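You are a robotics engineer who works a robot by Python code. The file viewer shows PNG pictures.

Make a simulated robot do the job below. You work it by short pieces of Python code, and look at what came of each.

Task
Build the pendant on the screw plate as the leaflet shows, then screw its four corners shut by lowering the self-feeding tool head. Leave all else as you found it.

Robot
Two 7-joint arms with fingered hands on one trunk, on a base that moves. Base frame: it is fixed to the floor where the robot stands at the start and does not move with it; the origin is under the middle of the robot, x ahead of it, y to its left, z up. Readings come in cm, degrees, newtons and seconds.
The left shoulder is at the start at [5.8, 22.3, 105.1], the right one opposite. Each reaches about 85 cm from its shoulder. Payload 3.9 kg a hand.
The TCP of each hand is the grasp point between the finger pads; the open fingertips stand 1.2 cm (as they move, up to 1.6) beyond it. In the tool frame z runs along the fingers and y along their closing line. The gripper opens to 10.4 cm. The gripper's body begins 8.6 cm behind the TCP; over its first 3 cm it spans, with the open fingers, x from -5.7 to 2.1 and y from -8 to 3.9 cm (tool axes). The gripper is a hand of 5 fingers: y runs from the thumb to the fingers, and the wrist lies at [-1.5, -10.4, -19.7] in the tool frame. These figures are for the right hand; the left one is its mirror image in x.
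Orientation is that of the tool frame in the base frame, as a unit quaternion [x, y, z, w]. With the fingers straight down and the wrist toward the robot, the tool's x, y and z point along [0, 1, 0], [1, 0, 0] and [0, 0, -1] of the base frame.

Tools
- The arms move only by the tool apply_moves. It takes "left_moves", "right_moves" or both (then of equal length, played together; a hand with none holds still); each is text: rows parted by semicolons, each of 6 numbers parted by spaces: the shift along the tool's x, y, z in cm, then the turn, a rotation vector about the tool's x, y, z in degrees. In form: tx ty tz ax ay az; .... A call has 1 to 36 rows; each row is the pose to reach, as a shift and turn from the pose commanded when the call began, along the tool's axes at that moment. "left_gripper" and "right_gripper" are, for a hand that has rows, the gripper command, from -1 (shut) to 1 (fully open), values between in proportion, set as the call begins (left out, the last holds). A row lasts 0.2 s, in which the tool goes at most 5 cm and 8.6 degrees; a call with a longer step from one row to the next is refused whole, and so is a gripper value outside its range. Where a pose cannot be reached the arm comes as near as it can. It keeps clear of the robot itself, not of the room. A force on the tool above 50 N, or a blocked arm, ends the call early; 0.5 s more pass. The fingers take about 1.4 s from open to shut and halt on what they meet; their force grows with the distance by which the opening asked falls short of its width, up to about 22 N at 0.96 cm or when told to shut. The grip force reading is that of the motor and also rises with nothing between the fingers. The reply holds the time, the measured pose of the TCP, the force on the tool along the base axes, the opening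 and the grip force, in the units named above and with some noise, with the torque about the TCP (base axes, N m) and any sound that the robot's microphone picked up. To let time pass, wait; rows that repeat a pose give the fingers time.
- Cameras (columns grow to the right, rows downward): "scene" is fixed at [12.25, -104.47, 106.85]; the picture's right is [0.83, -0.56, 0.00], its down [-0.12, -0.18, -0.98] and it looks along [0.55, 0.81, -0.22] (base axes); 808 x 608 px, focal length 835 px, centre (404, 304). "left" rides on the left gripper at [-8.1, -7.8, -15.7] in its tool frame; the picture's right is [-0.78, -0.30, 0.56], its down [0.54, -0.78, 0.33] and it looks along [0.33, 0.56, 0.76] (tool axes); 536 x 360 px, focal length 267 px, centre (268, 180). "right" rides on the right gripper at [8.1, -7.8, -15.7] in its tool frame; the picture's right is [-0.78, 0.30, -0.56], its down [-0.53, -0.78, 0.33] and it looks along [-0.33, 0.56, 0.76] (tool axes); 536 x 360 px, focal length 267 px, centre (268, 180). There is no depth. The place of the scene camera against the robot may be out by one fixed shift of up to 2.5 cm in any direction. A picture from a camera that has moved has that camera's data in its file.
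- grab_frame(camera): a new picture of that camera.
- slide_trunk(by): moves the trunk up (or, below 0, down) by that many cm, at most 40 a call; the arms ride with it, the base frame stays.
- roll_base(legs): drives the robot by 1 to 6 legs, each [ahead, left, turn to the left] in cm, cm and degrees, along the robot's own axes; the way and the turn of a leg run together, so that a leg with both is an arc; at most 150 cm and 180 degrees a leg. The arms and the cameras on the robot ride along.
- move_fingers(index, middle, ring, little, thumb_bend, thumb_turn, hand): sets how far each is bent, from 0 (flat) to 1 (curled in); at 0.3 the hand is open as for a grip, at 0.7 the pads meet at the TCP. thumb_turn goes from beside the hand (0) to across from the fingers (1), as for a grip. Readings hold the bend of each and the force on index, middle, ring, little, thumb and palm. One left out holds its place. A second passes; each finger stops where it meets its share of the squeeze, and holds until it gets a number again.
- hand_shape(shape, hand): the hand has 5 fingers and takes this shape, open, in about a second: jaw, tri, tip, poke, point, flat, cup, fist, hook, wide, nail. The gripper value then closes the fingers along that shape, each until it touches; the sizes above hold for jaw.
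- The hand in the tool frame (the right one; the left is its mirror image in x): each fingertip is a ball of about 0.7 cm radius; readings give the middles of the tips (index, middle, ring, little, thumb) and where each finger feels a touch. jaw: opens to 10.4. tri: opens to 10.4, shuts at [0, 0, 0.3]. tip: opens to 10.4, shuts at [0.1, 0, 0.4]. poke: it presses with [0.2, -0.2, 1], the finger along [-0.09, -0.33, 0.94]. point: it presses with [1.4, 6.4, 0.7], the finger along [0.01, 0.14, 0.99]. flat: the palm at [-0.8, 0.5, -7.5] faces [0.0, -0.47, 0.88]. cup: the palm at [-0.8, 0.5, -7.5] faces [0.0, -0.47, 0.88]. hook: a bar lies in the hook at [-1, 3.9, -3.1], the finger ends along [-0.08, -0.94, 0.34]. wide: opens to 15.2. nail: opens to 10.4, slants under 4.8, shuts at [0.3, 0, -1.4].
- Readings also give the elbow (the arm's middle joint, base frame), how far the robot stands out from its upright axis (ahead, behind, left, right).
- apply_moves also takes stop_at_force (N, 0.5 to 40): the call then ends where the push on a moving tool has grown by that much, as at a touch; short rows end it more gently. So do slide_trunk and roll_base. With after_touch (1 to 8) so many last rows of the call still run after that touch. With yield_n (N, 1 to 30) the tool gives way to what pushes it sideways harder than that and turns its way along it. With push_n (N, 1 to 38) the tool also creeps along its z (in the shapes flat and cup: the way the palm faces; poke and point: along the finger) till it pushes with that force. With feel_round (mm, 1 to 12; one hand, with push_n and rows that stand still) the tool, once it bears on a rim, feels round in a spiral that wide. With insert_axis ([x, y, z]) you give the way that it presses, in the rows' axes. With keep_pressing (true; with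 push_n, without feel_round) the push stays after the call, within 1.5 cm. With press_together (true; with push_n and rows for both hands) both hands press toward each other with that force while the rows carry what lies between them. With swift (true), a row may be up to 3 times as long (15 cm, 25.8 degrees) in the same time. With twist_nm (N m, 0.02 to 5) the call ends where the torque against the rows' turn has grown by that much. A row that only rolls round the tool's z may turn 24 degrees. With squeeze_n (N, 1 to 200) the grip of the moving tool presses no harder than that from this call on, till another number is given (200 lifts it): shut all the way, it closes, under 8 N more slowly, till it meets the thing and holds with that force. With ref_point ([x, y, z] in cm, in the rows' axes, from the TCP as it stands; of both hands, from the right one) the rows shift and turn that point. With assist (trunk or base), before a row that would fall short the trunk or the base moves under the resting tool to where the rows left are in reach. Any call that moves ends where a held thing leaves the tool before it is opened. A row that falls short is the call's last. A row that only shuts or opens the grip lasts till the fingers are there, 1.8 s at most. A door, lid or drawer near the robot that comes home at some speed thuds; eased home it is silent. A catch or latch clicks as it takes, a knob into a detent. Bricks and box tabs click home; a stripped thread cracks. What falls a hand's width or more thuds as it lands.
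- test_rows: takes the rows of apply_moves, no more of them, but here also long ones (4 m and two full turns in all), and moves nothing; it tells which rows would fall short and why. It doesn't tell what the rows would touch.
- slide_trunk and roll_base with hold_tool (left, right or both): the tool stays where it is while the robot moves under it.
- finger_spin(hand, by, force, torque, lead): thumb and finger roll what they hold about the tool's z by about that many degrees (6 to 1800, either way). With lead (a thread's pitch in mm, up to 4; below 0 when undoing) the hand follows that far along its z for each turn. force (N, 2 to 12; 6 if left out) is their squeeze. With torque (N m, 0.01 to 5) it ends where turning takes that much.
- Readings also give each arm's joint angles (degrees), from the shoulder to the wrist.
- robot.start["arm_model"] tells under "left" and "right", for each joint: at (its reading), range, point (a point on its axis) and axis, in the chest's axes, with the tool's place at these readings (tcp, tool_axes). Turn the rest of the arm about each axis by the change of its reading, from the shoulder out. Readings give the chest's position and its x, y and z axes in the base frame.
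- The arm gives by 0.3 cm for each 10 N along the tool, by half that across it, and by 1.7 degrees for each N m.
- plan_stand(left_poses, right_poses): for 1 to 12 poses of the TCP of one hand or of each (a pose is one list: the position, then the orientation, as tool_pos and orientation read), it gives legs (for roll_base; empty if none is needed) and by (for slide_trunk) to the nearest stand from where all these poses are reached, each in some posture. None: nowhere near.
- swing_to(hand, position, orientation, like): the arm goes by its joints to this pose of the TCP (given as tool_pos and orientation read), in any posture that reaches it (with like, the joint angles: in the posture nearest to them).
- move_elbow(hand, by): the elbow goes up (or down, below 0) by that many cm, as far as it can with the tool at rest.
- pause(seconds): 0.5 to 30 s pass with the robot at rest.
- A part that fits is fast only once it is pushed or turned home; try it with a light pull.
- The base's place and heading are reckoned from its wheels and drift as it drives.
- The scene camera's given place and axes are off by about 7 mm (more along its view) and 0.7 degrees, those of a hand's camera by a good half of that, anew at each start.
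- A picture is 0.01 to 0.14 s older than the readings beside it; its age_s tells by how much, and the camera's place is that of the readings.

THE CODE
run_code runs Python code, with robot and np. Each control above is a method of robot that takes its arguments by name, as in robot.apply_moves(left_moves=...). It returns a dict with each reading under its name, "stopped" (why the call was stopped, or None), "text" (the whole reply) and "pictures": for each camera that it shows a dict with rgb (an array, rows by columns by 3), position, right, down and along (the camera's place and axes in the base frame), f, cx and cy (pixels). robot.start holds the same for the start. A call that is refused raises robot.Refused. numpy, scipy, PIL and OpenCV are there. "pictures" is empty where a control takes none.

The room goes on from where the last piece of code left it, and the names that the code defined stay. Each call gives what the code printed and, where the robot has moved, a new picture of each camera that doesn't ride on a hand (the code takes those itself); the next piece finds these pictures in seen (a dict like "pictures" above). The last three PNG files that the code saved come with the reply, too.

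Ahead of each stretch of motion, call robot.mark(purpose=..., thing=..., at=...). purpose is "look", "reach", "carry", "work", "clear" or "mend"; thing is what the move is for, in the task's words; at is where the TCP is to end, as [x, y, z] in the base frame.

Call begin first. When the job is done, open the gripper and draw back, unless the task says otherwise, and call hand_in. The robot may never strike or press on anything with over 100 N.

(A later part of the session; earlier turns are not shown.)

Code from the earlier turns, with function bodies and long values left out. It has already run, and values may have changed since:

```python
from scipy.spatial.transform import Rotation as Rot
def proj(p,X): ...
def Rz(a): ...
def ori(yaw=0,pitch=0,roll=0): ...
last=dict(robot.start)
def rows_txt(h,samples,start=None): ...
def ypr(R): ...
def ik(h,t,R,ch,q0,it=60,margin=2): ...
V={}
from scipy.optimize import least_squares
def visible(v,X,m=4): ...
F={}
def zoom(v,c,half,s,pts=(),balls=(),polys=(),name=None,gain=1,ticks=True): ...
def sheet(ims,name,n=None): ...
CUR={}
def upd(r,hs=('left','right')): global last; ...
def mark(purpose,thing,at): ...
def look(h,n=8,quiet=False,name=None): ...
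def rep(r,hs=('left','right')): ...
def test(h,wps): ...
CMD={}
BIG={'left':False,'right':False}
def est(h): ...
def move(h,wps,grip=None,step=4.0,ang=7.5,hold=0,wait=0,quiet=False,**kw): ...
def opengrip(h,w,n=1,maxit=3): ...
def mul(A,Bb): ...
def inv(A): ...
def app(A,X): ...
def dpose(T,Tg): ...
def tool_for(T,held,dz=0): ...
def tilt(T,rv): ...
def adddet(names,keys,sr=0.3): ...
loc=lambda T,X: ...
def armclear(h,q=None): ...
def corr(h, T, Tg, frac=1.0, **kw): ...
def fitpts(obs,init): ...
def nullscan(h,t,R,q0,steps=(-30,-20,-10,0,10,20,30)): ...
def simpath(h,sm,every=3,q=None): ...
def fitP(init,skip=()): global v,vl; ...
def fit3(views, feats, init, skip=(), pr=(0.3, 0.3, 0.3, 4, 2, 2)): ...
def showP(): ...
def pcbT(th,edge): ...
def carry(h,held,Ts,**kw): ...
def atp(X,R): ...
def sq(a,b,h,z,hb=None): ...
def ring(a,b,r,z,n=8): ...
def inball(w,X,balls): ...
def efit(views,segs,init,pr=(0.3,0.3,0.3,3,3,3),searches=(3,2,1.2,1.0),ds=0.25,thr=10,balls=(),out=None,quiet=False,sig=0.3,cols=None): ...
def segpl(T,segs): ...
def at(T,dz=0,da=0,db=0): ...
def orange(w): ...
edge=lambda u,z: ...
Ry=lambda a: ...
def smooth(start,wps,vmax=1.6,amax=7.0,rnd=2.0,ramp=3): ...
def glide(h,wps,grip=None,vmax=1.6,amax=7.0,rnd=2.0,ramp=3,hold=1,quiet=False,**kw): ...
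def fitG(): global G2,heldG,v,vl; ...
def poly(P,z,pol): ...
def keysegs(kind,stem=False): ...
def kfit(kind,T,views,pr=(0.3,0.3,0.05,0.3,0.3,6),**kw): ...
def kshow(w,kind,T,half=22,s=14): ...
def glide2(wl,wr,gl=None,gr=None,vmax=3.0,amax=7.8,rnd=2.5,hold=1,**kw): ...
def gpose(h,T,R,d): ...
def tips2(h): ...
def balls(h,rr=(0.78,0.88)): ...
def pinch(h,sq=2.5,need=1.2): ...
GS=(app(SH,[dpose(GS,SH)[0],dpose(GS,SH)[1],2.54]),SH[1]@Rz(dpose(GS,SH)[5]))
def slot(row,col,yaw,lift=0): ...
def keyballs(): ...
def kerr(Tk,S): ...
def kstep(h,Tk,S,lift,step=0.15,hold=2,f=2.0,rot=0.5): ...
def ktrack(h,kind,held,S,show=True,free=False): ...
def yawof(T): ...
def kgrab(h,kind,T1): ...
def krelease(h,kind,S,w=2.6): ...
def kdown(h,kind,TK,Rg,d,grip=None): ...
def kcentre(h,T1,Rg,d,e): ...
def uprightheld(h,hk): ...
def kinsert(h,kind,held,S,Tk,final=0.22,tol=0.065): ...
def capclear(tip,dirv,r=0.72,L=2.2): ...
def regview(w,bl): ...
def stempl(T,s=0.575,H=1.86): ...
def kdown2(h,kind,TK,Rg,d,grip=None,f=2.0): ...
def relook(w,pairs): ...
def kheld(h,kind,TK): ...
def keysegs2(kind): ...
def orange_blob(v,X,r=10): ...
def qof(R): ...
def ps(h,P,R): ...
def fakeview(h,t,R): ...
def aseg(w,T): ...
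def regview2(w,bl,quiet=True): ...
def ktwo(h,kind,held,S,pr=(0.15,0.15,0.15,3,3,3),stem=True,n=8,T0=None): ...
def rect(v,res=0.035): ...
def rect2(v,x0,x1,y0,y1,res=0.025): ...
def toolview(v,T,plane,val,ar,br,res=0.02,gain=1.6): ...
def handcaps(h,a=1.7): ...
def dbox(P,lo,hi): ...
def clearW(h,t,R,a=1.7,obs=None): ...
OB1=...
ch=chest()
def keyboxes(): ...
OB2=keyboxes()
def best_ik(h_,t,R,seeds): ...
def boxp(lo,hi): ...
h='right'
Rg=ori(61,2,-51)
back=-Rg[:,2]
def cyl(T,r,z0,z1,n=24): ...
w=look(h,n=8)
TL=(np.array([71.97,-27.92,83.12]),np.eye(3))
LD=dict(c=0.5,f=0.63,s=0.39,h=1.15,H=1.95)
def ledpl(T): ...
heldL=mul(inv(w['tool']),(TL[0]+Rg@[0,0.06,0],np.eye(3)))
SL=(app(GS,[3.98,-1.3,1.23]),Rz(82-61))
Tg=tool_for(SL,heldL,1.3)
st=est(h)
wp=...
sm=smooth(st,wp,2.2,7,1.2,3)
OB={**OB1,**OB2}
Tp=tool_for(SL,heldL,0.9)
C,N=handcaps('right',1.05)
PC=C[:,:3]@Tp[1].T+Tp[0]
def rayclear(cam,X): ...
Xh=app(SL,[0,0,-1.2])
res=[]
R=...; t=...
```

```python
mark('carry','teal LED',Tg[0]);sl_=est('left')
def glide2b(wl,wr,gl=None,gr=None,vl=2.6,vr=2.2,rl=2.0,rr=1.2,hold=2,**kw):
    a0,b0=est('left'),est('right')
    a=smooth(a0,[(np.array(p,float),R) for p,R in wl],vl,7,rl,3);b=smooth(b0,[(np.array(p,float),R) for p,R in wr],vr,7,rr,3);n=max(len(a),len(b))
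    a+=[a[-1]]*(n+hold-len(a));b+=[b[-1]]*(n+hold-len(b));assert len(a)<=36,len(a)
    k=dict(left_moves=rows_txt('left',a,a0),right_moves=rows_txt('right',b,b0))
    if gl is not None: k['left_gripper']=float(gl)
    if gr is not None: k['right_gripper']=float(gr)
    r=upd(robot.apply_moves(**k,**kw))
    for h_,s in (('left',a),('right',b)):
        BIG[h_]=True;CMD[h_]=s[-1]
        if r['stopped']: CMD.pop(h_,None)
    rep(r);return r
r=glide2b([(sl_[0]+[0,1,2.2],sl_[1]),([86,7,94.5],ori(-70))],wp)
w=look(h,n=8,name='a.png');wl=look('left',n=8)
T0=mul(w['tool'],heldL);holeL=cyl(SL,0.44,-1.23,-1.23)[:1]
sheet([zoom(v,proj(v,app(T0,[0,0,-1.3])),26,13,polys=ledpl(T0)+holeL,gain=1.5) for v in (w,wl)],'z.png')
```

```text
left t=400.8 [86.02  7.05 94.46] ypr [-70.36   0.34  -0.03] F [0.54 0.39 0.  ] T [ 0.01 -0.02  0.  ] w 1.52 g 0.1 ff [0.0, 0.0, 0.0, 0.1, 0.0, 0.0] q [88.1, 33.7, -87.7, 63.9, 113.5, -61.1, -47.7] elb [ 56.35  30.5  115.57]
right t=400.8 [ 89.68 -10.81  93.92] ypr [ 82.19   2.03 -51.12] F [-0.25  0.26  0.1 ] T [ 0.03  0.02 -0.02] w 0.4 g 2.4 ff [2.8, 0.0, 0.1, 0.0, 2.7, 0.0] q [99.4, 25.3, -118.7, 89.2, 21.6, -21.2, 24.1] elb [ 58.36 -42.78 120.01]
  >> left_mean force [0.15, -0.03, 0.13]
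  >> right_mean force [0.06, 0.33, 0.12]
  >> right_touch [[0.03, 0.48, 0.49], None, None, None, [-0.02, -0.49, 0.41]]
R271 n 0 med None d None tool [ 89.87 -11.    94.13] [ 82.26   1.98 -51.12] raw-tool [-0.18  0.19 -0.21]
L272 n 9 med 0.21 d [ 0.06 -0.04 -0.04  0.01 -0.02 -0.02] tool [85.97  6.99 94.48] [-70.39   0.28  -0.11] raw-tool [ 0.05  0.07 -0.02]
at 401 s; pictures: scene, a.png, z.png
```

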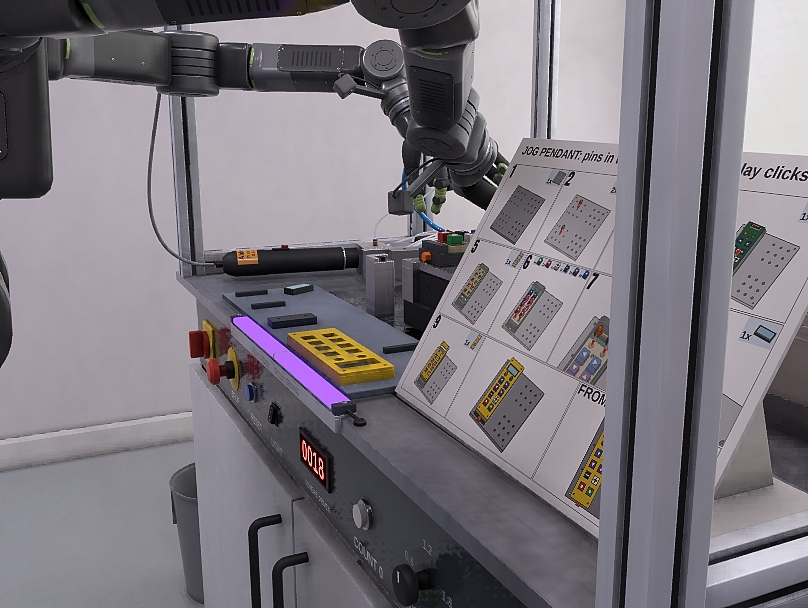

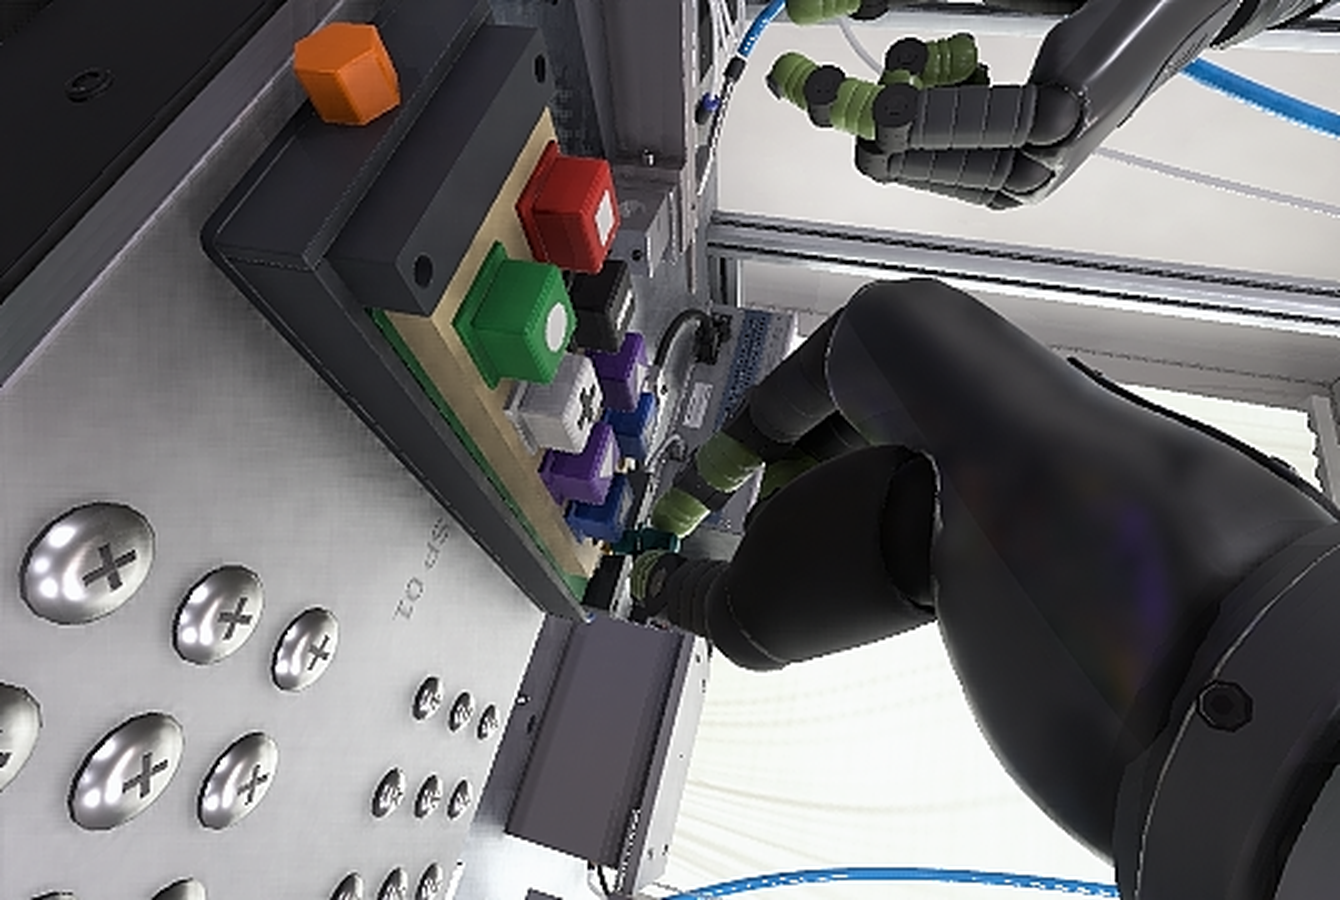

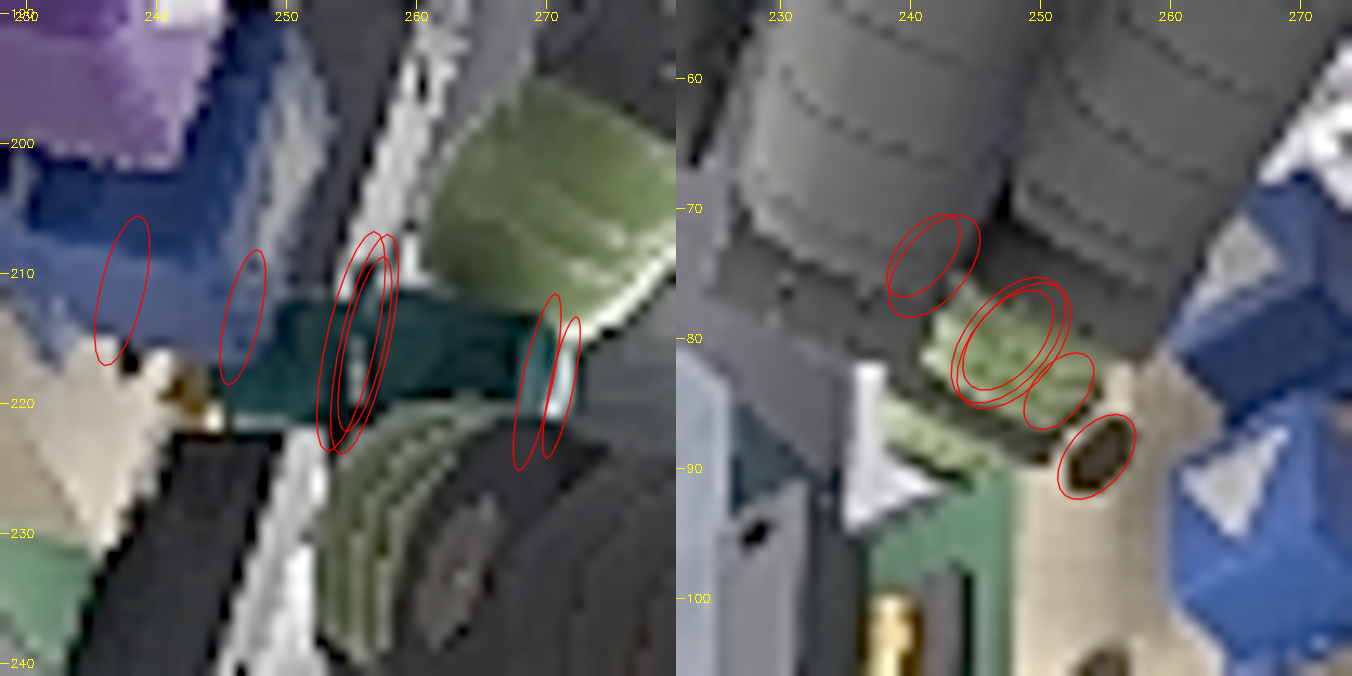

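```python
def shiftview(w,Gv):
    D=mul(GS,inv(Gv));v=dict(w);v['position']=app(D,w['position'])
    for k in ('right','down','along'): v[k]=D[1]@w[k]
    v['tool']=mul(D,w['tool']);return v
def regpts(w,prs,pr=(0.3,0.2)):
    def res(d):
        T=(GS[0]+d[:3],Rot.from_rotvec(d[3:],degrees=True).as_matrix()@GS[1]);D=mul(T,inv(GS))
        return np.r_[np.ravel([proj(w,app(D,X))-o for X,o in prs])/0.4,d/np.repeat(pr,3)]
    d=least_squares(res,np.zeros(6)).x;print(np.round(d,2),np.round(res(d)[:-6]*0.4,1))
    return shiftview(w,(GS[0]+d[:3],Rot.from_rotvec(d[3:],degrees=True).as_matrix()@GS[1]))
a=regpts(w,[(slot(1,-1,0)[0],np.array([556,329])/2.5),(slot(1,1,0)[0],np.array([603.5,214])/2.5),(F['sh0']['X'],np.array([423,271])/2.5),(F['sh1']['X'],np.array([540,69])/2.5),(slot(2,-1,0)[0],np.array([588,408])/2.5)])
def regkeys(v,bl,quiet=False):
    Gv=efit([v],aseg,GS,pr=(0.08,0.08,0.08,0.15,0.15,0.15),ds=0.1,searches=(2,1.5,1.0),balls=bl,quiet=quiet);return shiftview(v,Gv)
a=regkeys(a,balls(h));print(a['tool'][0],ypr(a['tool'][1]))
def ledseg(w,T):
    c=loc(T,w['position']);an=np.arctan2(c[1],c[0]);out=[]
    for r_,z0,z1 in ((LD['c'],-0.2,-LD['h']+0.1),(LD['s'],-LD['h']-0.2,-1.8)):
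        for sg in (1,-1):
            p=r_*np.array([np.cos(an+sg*np.pi/2),np.sin(an+sg*np.pi/2)]);out.append((np.r_[p,z0],np.r_[p,z1]))
    def arc(r_,z,a0,a1,n=5):
        P=[np.array([r_*np.cos(t),r_*np.sin(t),z]) for t in np.linspace(an+a0,an+a1,n+1)];return list(zip(P[:-1],P[1:]))
    out+=arc(LD['t'],0,np.pi-1.0,np.pi+1.0)+arc(LD['s']-0.02,-LD['H']+0.06,-1.0,1.0)
    return out
LD.update(c=0.49,s=0.35,t=0.39)
v=V['R268'];T=efit([v],ledseg,TL,pr=(0.1,0.1,0.1,0.5,0.5,0.1),ds=0.1,searches=(2,1.5,1),balls=[(p,0.72) for p in np.array(v['tips'])[[0,4]]@v['tool'][1].T+v['tool'][0]])
T0=mul(a['tool'],heldL);T0=(T0[0],Rot.from_rotvec([-7,0,0],degrees=True).as_matrix()@T0[1])
T2=efit([a],ledseg,T0,pr=(0.03,0.15,0.15,5,1,0.1),ds=0.1,searches=(2.5,1.5,1),balls=[(p,0.72) for p in np.array(w['tips'])[[0,4]]@a['tool'][1].T+a['tool'][0]])
print(kerr(T2,SL),T2[1][:,2])
sheet([zoom(v,proj(v,app(T,[0,0,-1])),22,15,polys=segpl(T,ledseg(v,T)),gain=1.7),zoom(a,proj(a,app(T2,[0,0,-1])),22,15,polys=segpl(T2,ledseg(a,T2))+segpl(GS,aseg(a,GS)),gain=1.7)],'z.png')
```

```text
[ 0.01 -0.1   0.13 -0.06 -0.04  0.25] [ 0.6 -0.8  0.2  2.  -0.2 -0.2 -0.3 -0.6 -0.3 -0.2]
efit d [-0.05 -0.03  0.01  0.19  0.04  0.02] [(215, 0.17)]
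[ 89.9  -10.89  93.99] [ 81.99   1.85 -51.15]
efit d [ 0.02  0.02 -0.01 -0.08 -0.    0.  ] [(28, 0.27)]
efit d [ 0.   -0.05  0.    0.42  0.   -0.  ] [(22, 0.32)]
[-0.14 -0.22  1.32] [0.   0.12 0.99]
at 401 s; pictures: z.png
```

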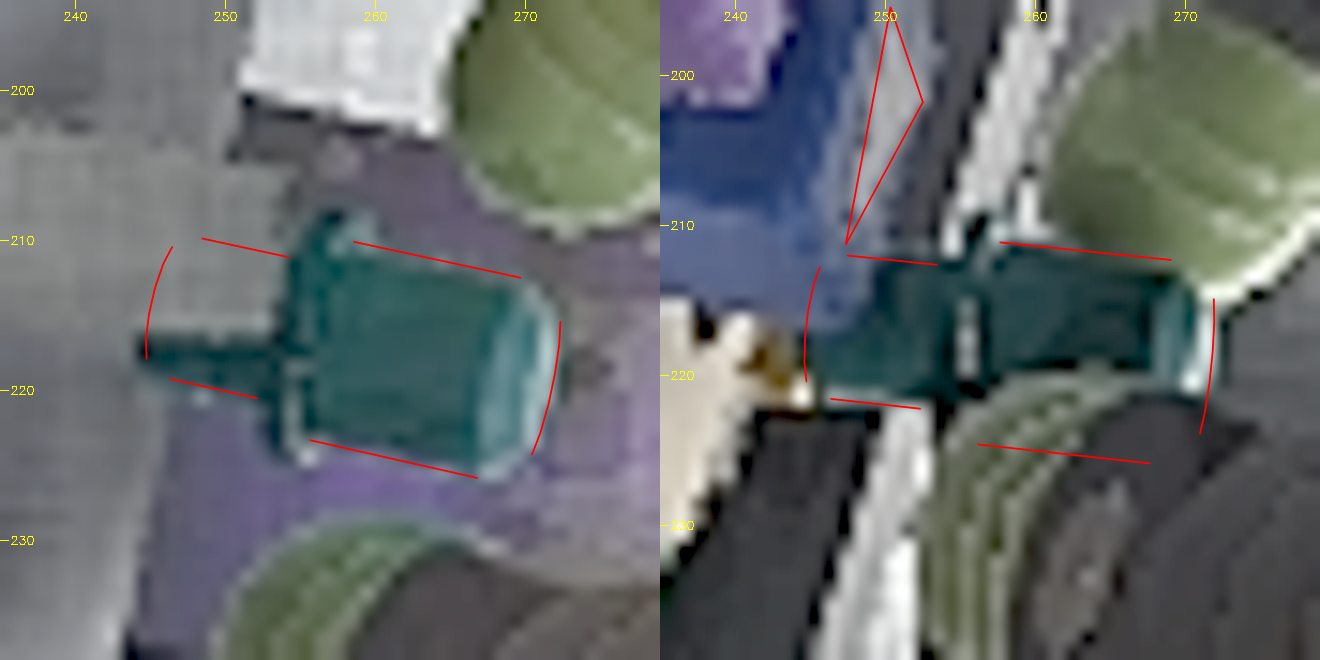

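```python
heldL=mul(inv(a['tool']),T2);CUR[h]=a['tool']
tp=np.array(last['right_fingertips'])[[0,4]];print('balls in LED frame',[np.round(loc(heldL,p),2) for p in tp])
Tt=(SL[0]+[0,0,0.97],SL[1]);print(ypr(tool_for(Tt,heldL)[1]),clearW(h,*tool_for(SL,heldL,0.3),1.05,OB2))
r=carry(h,heldL,[(T2[0]*0.3+Tt[0]*0.7+[0,0,0.1],Rot.from_rotvec([-2,0,0],degrees=True).as_matrix()@SL[1]),Tt],step=0.2,ang=2.5,hold=2)
def lview(h,held,SLx,pr=(0.03,0.1,0.1,3,1,0.1),T0=None):
    w=look(h,n=8,quiet=True);o='left' if h=='right' else 'right';wo=look(o,n=8,quiet=True)
    a=regkeys(regkeys(w,balls(h),True),balls(h));CUR[h]=a['tool']
    bl=[(p,0.72) for p in np.array(w['tips'])[[0,4]]@a['tool'][1].T+a['tool'][0]]
    b=regkeys(wo,balls(h),True)
    T0=mul(a['tool'],held) if T0 is None else T0
    T2=efit([a],ledseg,T0,pr=pr,ds=0.1,searches=(2,1.5,1),balls=bl)
    print('tool',a['tool'][0],'stem',kerr(T2,SLx),'axis',T2[1][:,2])
    hole=cyl(SLx,0.39,-1.23,-1.23)[:1]
    sheet([zoom(v,proj(v,app(T2,[0,0,-1.3])),20,16,polys=segpl(T2,ledseg(v,T2))+hole,balls=bl[:1] if v is b else (),gain=1.7) for v in (a,b)],'z.png')
    return T2,a,b
T2,a,b=lview(h,heldL,SL)
```

```text
balls in LED frame [array([ 0.56,  1.  , -0.31]), array([-0.5 , -0.78, -0.45])]
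[ 81.77   8.58 -50.21] {'k0': (3.5, 0), 'k1': (0.06, 1), 'k2': (0.57, 0), 'k3': (2.98, 1), 'k4': (1.56, 1), 'k5': (4.8, 5), 'k6': (4.26, 1), 'k7': (2.08, 0), 'guide': (0.23, 1), 'end': (2.58, 0), 'plate': (2.5, 1), 'leaf': (5.9, 6)}
right t=401.8 [ 89.89 -11.02  93.68] ypr [ 81.72   8.68 -50.49] F [-0.34  0.25  0.7 ] T [ 0.01  0.02 -0.02] w 0.4 g 2.3 ff [2.8, 0.0, 0.1, 0.0, 2.8, 0.0] q [92.3, 29.2, -110.8, 88.9, 14.9, -19.2, 26.7] elb [ 57.79 -44.7  116.61]
  >> right_mean force [0.24, 0.16, -0.06]
  >> right_touch [[0.07, 0.54, 0.46], None, None, None, [0.05, -0.49, 0.41]]
efit d [ 0.01  0.01 -0.    0.09 -0.02  0.06] [(214, 0.19)]
efit d [-0.   -0.03 -0.08 -0.27  0.06 -0.  ] [(22, 0.14)]
tool [ 90.08 -10.94  93.75] stem [ 0.04 -0.09  0.96] axis [-0.    0.01  1.  ]
at 402 s; pictures: scene, z.png
```

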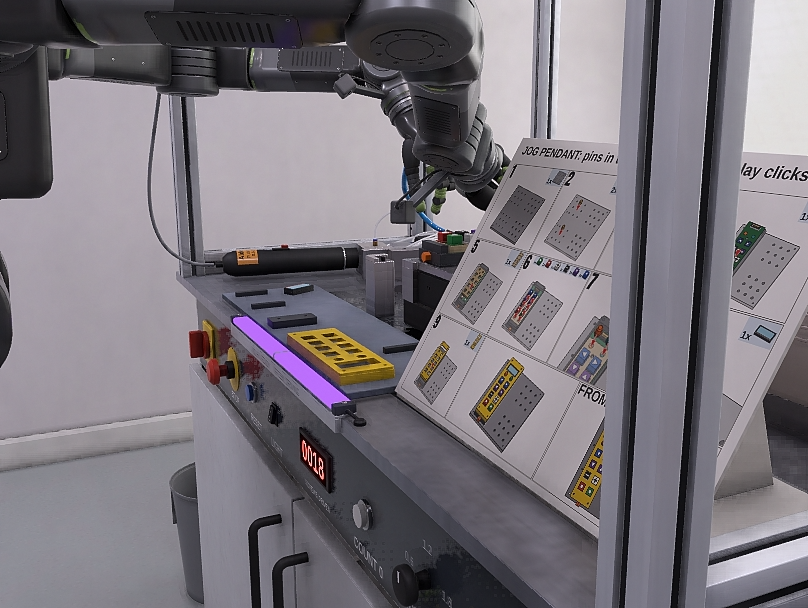

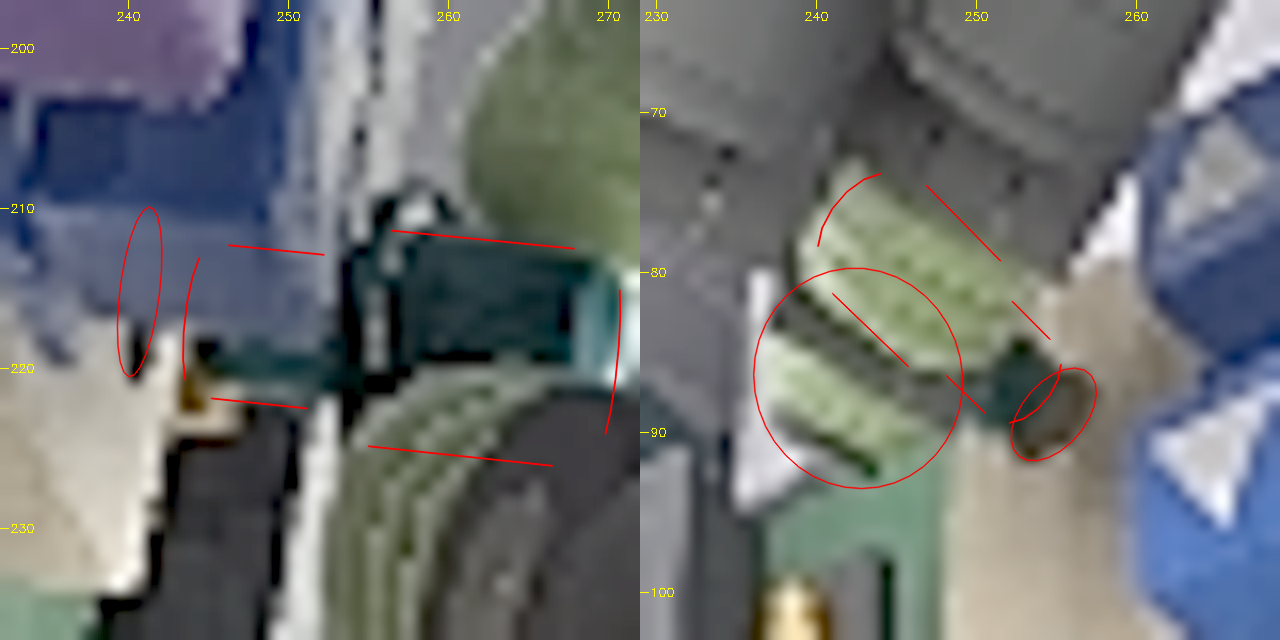

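```python
wl=look('left',n=16,quiet=True);b=regkeys(wl,balls(h),True)
hole=cyl(SL,0.39,-1.23,-1.23)[:1];X=app(SL,[0,0,-1.1])
print('u,v,z px',[np.round(proj(b,X+d)-proj(b,X),1) for d in np.eye(3)])
im1=zoom(b,proj(b,X),8,40,gain=1.8)
im2=zoom(b,proj(b,X),8,40,gain=1.8,polys=hole+cyl(T2,0.35,-1.3,-1.86))
sheet([im1,im2],'z.png')
c=b['rgb'][82:94,247:260].astype(int);print(np.arange(247,260));print(c[...,1]-c[...,0])
```

```text
u,v,z px [array([-6.7,  3.5]), array([-0.1,  6.6]), array([-5.2, -5.2])]
[247 248 249 250 251 252 253 254 255 256 257 258 259]
[[ 16  15  14  12   9   4  -3  -8 -11 -11 -11 -11  -9]
 [ 16  15  14  10   7   3  -3  -9 -11 -12 -11 -10 -10]
 [ 14  14  12   8   7   5   1  -5  -9 -11 -11 -10  -9]
 [ 11  11   8   6   7   8   7   1  -5  -9  -9  -9  -8]
 [  5   6   6   6   8  11  10   4  -2  -6  -8  -8  -7]
 [  2   3   6  10  11  12   9   5  -2  -6  -7  -7  -6]
 [  2   3   7  13  14  11   6   1  -4  -5  -6  -6  -4]
 [  6   5   8  11  12   6   2  -2  -5  -6  -7  -5  -1]
 [ 14   7   2   3   2  -1  -4  -5  -6  -6  -6  -4   2]
 [ 21   9  -2  -8  -8  -7  -7  -8  -7  -8  -7  -3   5]
 [ 26  10  -4 -11 -12 -11 -10  -9  -8  -8  -6  -3   7]
 [ 26  11  -5 -12 -13 -12 -11 -10  -9  -8  -7  -3   7]]
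at 402 s; pictures: z.png
```

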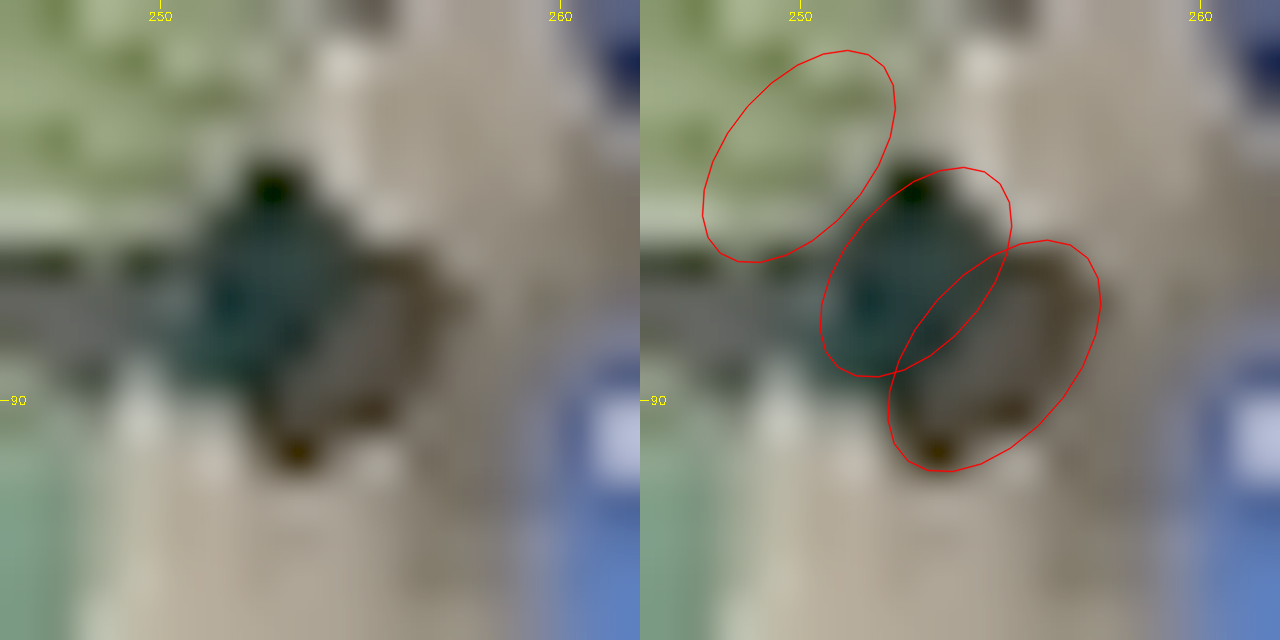

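```python
T2=(T2[0]+[0.11,0.03,0],T2[1]);heldL=mul(inv(a['tool']),T2)
st=est(h);r=move(h,[(st[0]+[-0.15,0.06,-0.15],st[1])],step=0.15,hold=2,stop_at_force=3)
T2,a,b=lview(h,heldL,SL,pr=(0.01,0.1,0.1,3,0.5,0.1))
im0=zoom(a,proj(a,app(T2,[0,0,-1.3])),20,16,polys=segpl(T2,ledseg(a,T2))+hole,gain=1.7)
im2=zoom(b,proj(b,X),8,40,gain=1.8,polys=hole+cyl(T2,0.35,-1.86,-1.86)[:1])
sheet([im0,im2],'z.png')
```

```text
right t=402.8 [ 89.81 -10.93  93.6 ] ypr [ 81.78   8.53 -50.52] F [-0.2  -0.03 -0.6 ] T [ 0.   -0.02  0.  ] w 0.4 g 3.1 ff [2.7, 0.1, 0.1, 0.1, 2.8, 0.1] q [92.0, 29.2, -110.5, 89.1, 14.6, -19.5, 26.7] elb [ 57.8  -44.75 116.34]
  >> right_mean force [0.39, 0.19, -0.45]
  >> right_touch [[0.05, 0.43, 0.45], None, None, None, [0.0, -0.52, 0.35]]
efit d [ 0.03 -0.18 -0.    0.23 -0.12  0.14] [(211, 0.19)]
efit d [ 0.   -0.   -0.02  2.5   0.03 -0.  ] [(19, 0.17)]
tool [ 89.92 -10.89  93.62] stem [-0.01  0.07  0.8 ] axis [-0.   -0.04  1.  ]
at 403 s; pictures: scene, z.png
```

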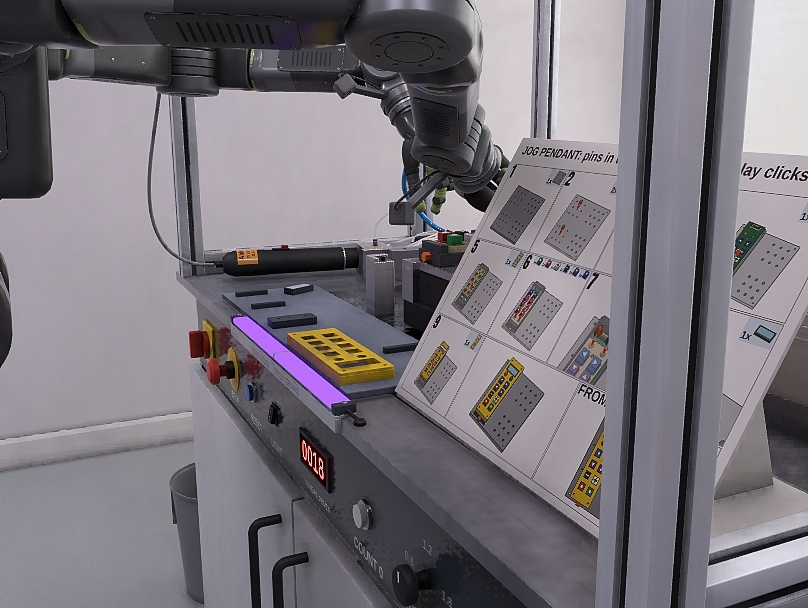

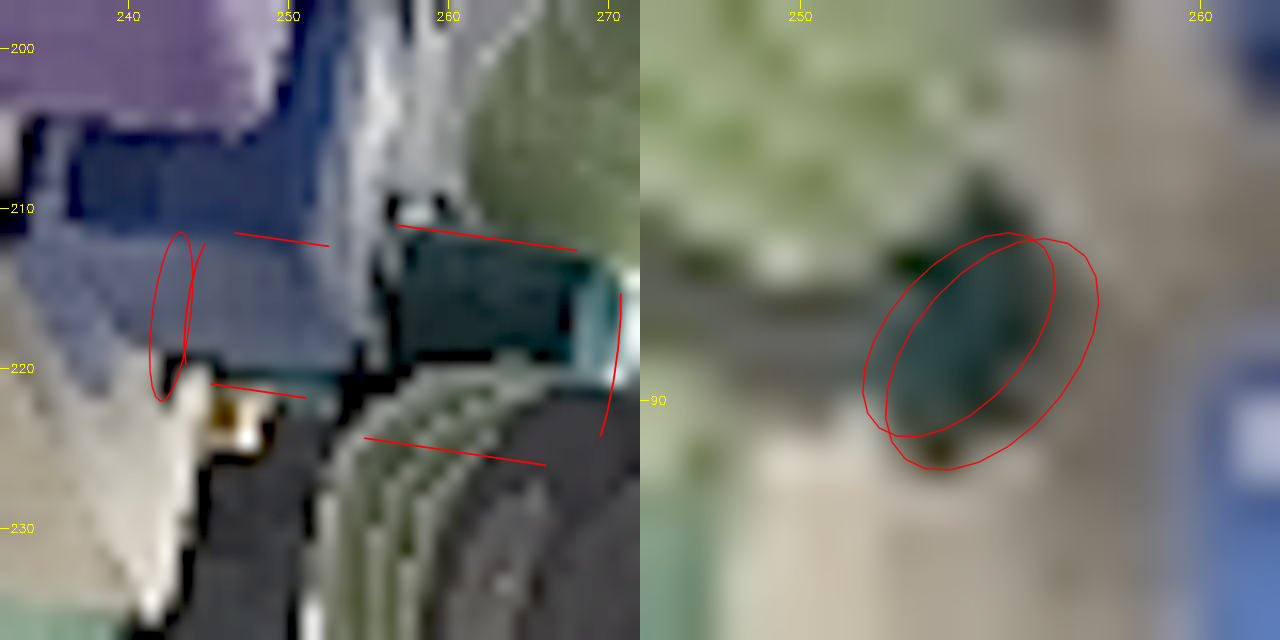

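```python
st=est(h);r=move(h,[(st[0]+[0,0,-0.38],st[1])],step=0.15,hold=1,stop_at_force=3)
T2,a,b=lview(h,heldL,SL,pr=(0.01,0.1,0.1,1,0.5,0.1))
```

```text
right t=403.9 [ 89.74 -11.    93.3 ] ypr [ 81.72   8.68 -50.49] F [ 0.56 -0.31  1.7 ] T [ 0.01  0.   -0.05] w 0.4 g 2.0 ff [2.7, 0.0, 0.0, 0.0, 2.9, 0.1] q [91.4, 29.2, -110.2, 88.9, 14.1, -19.5, 26.6] elb [ 57.99 -44.62 116.31]
  >> right_touch [[0.04, 0.51, 0.57], None, None, None, [-0.17, -0.44, 0.38]]
efit d [-0.01  0.    0.    0.06  0.    0.07] [(209, 0.18)]
efit d [ 0.    0.01  0.07  0.46  0.02 -0.  ] [(20, 0.13)]
tool [ 89.92 -10.84  93.34] stem [-0.01  0.06  0.62] axis [-0. -0.  1.]
at 404 s; pictures: scene, z.png
```

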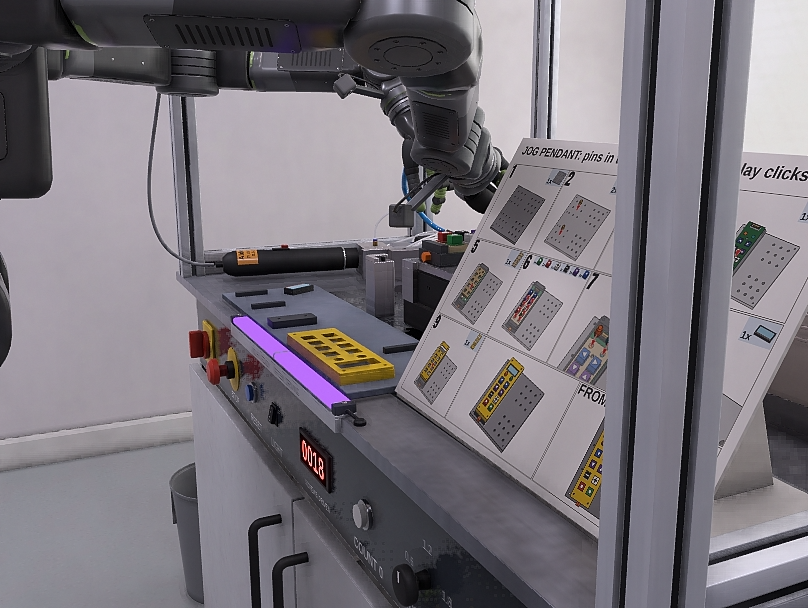

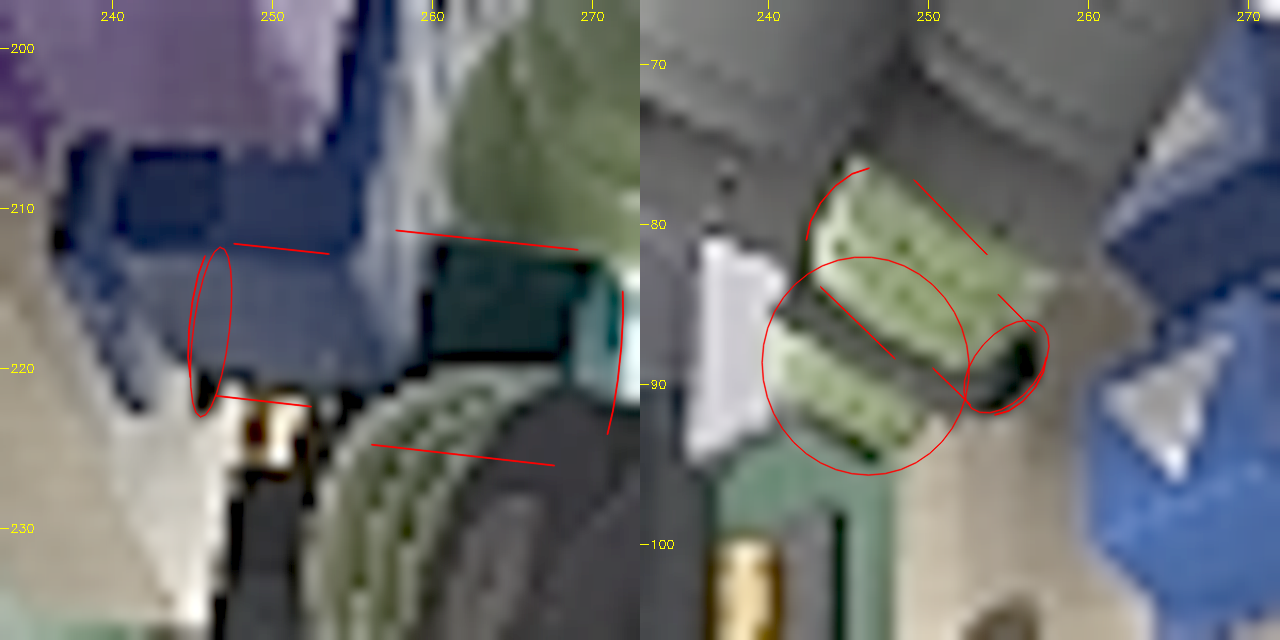

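```python
heldL=mul(inv(a['tool']),T2)
st=est(h);r=move(h,[(st[0]+[0,-0.05,0.12],st[1]),(st[0]+[0,-0.12,0.1],st[1])],step=0.15,hold=1)
T2,a,b=lview(h,heldL,SL,pr=(0.01,0.1,0.1,1,0.5,0.1))
im0=zoom(a,proj(a,app(T2,[0,0,-1.2])),18,18,polys=hole,gain=2.0)
im2=zoom(b,proj(b,X),9,36,gain=2,polys=hole)
sheet([im0,im2],'z.png')
```

```text
right t=404.9 [ 89.75 -10.87  93.3 ] ypr [ 81.78   8.53 -50.52] F [ 0.18  0.13 -1.3 ] T [0.03 0.   0.  ] w 0.4 g 2.4 ff [2.8, 0.1, 0.1, 0.1, 2.8, 0.0] q [91.6, 29.4, -110.3, 89.1, 14.3, -19.5, 26.6] elb [ 57.69 -44.7  115.88]
  >> right_touch [[0.01, 0.44, 0.52], None, None, None, [-0.09, -0.51, 0.48]]
efit d [ 0.01  0.01 -0.    0.08 -0.02  0.04] [(205, 0.16)]
efit d [ 0.   -0.01 -0.03  0.46  0.06 -0.  ] [(19, 0.2)]
tool [ 89.89 -10.99  93.36] stem [-0.04 -0.08  0.61] axis [ 0.   -0.01  1.  ]
at 405 s; pictures: scene, z.png
```

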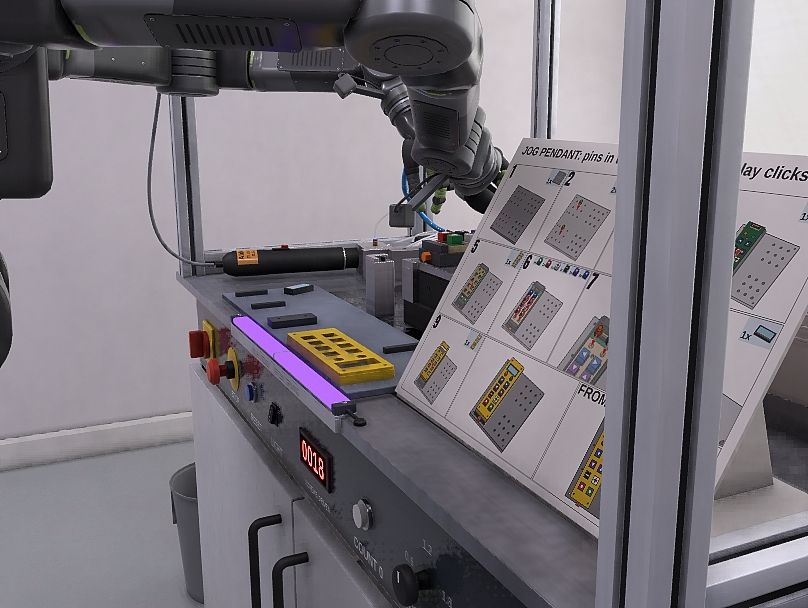

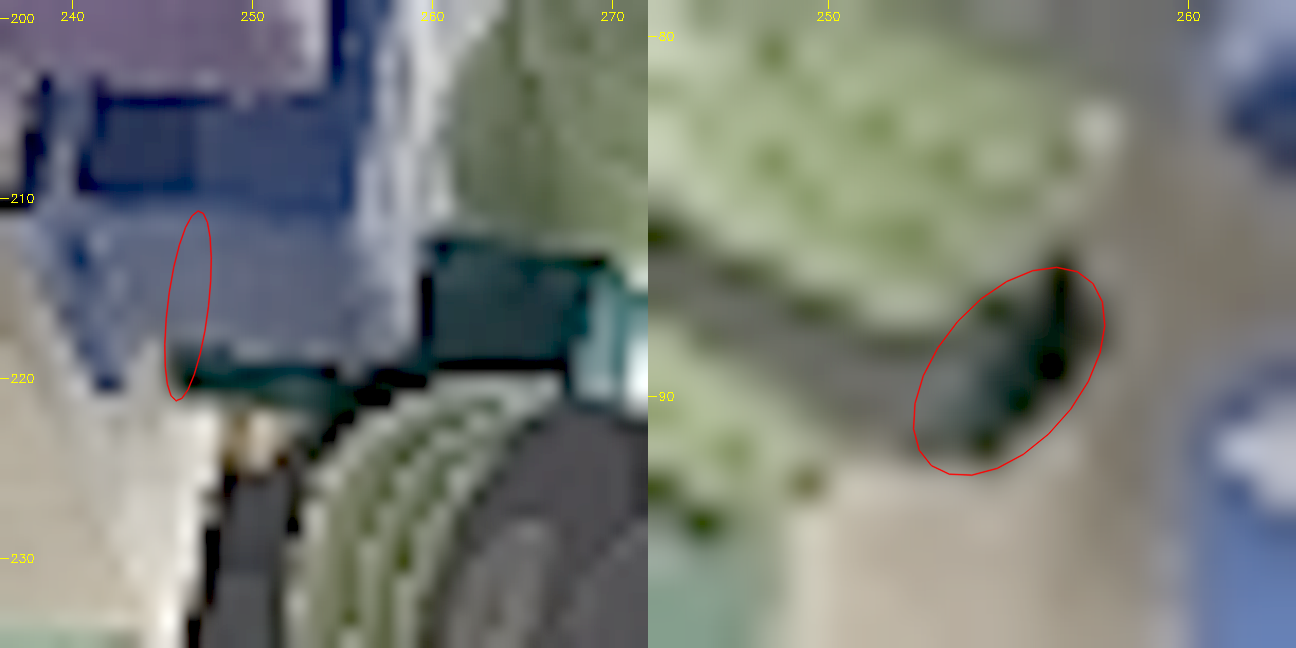

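```python
heldL=mul(inv(a['tool']),T2)
st=est(h);r=move(h,[(st[0]+[0,0.0,-0.34],st[1])],step=0.12,hold=1,stop_at_force=3)
T2,a,b=lview(h,heldL,SL,pr=(0.01,0.1,0.1,1,0.5,0.1))
im0=zoom(a,proj(a,app(T2,[0,0,-1.0])),18,18,polys=hole+segpl(T2,ledseg(a,T2))[-10:-5],gain=2.0)
im2=zoom(b,proj(b,X),18,18,gain=2,polys=hole)
sheet([im0,im2],'z.png')
```

```text
right t=405.9 [ 89.72 -10.97  93.1 ] ypr [ 81.78   8.53 -50.52] F [ 0.53 -0.12  0.1 ] T [-0.01  0.02 -0.02] w 0.4 g 2.8 ff [2.9, 0.0, 0.0, 0.0, 2.8, 0.1] q [90.9, 29.3, -110.0, 88.8, 13.7, -19.5, 26.6] elb [ 57.95 -44.79 115.89]
  >> right_touch [[0.01, 0.45, 0.52], None, None, None, [-0.06, -0.53, 0.43]]
efit d [ 0.   -0.    0.    0.1  -0.03  0.05] [(203, 0.2)]
efit d [-0.    0.01 -0.02  0.07  0.02  0.  ] [(21, 0.49)]
tool [ 89.89 -10.97  93.02] stem [-0.04 -0.04  0.25] axis [ 0.   -0.01  1.  ]
at 406 s; pictures: scene, z.png
```

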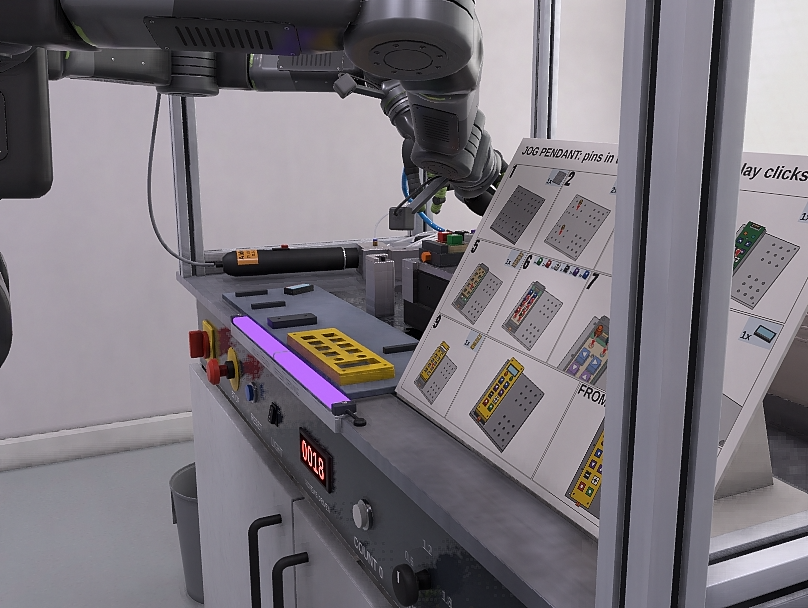

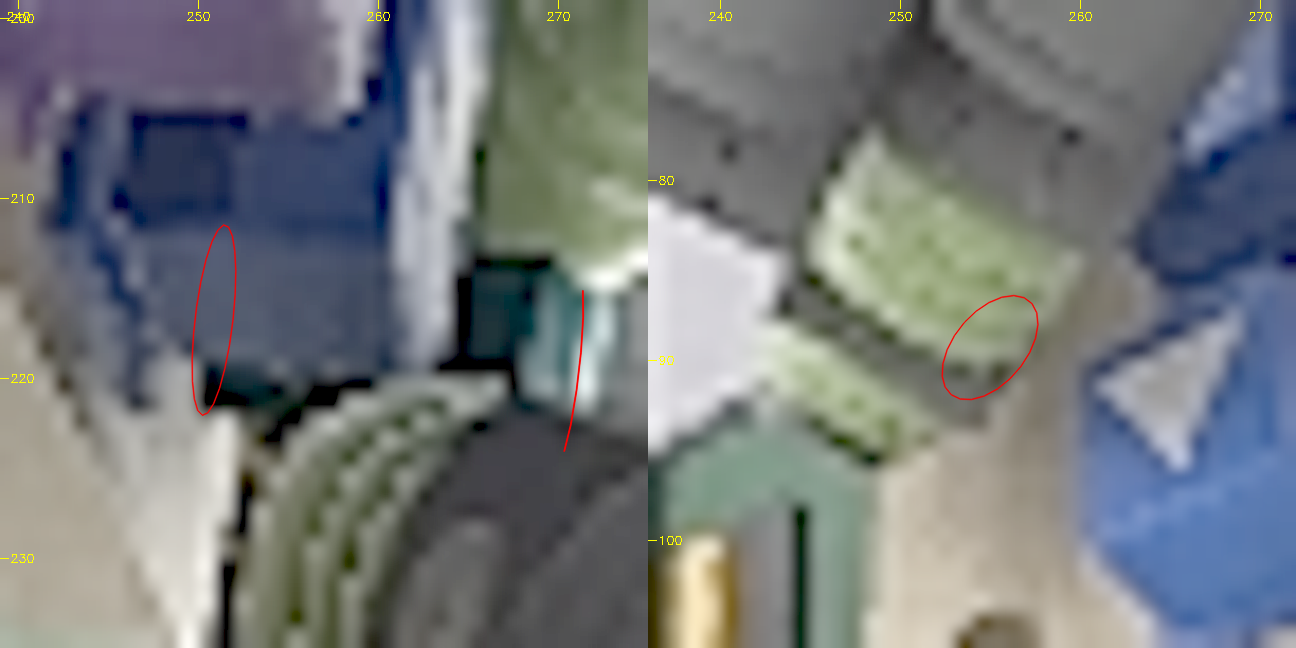

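```python
st=est(h);mark('clear','teal LED',st[0]+[-1,0,3])
r=opengrip(h,1.7,n=1,maxit=2)
if r['right_grasp_force']<1:
    r=glide(h,[(st[0]+[0,0,1.2],st[1]),(st[0]+[-1.0,0,3.2],st[1])],vmax=1.2,rnd=0.8)
w=look(h,n=6,quiet=True);wl=look('left',n=8,quiet=True);a=regkeys(regkeys(w,balls(h),True),balls(h),True);b=regkeys(wl,balls(h),True)
sheet([zoom(v,proj(v,app(SL,[0,0,-0.6])),26,13,polys=cyl(SL,0.39,0,0)[:1]+cyl(SL,0.62,-1.2,-1.2)[:1],gain=1.6) for v in (a,b)],'z.png')
```

```text
open 407.5 1.73 0.2 [0.1, 0.1, 0.0, 0.0, 0.0, 0.0] [0.06, 1.57, 0.41] [0.01, -1.7, 0.26]
right t=408.9 [ 88.94 -11.05  96.1 ] ypr [ 81.78   8.53 -50.52] F [-0.64  0.2  -0.3 ] T [-0.03 -0.01  0.02] w 1.76 g 0.2 ff [0.1, 0.1, 0.0, 0.0, 0.1, 0.1] q [96.2, 30.6, -111.9, 93.2, 18.2, -21.1, 26.0] elb [ 57.55 -45.46 118.28]
at 409 s; pictures: scene, z.png
```

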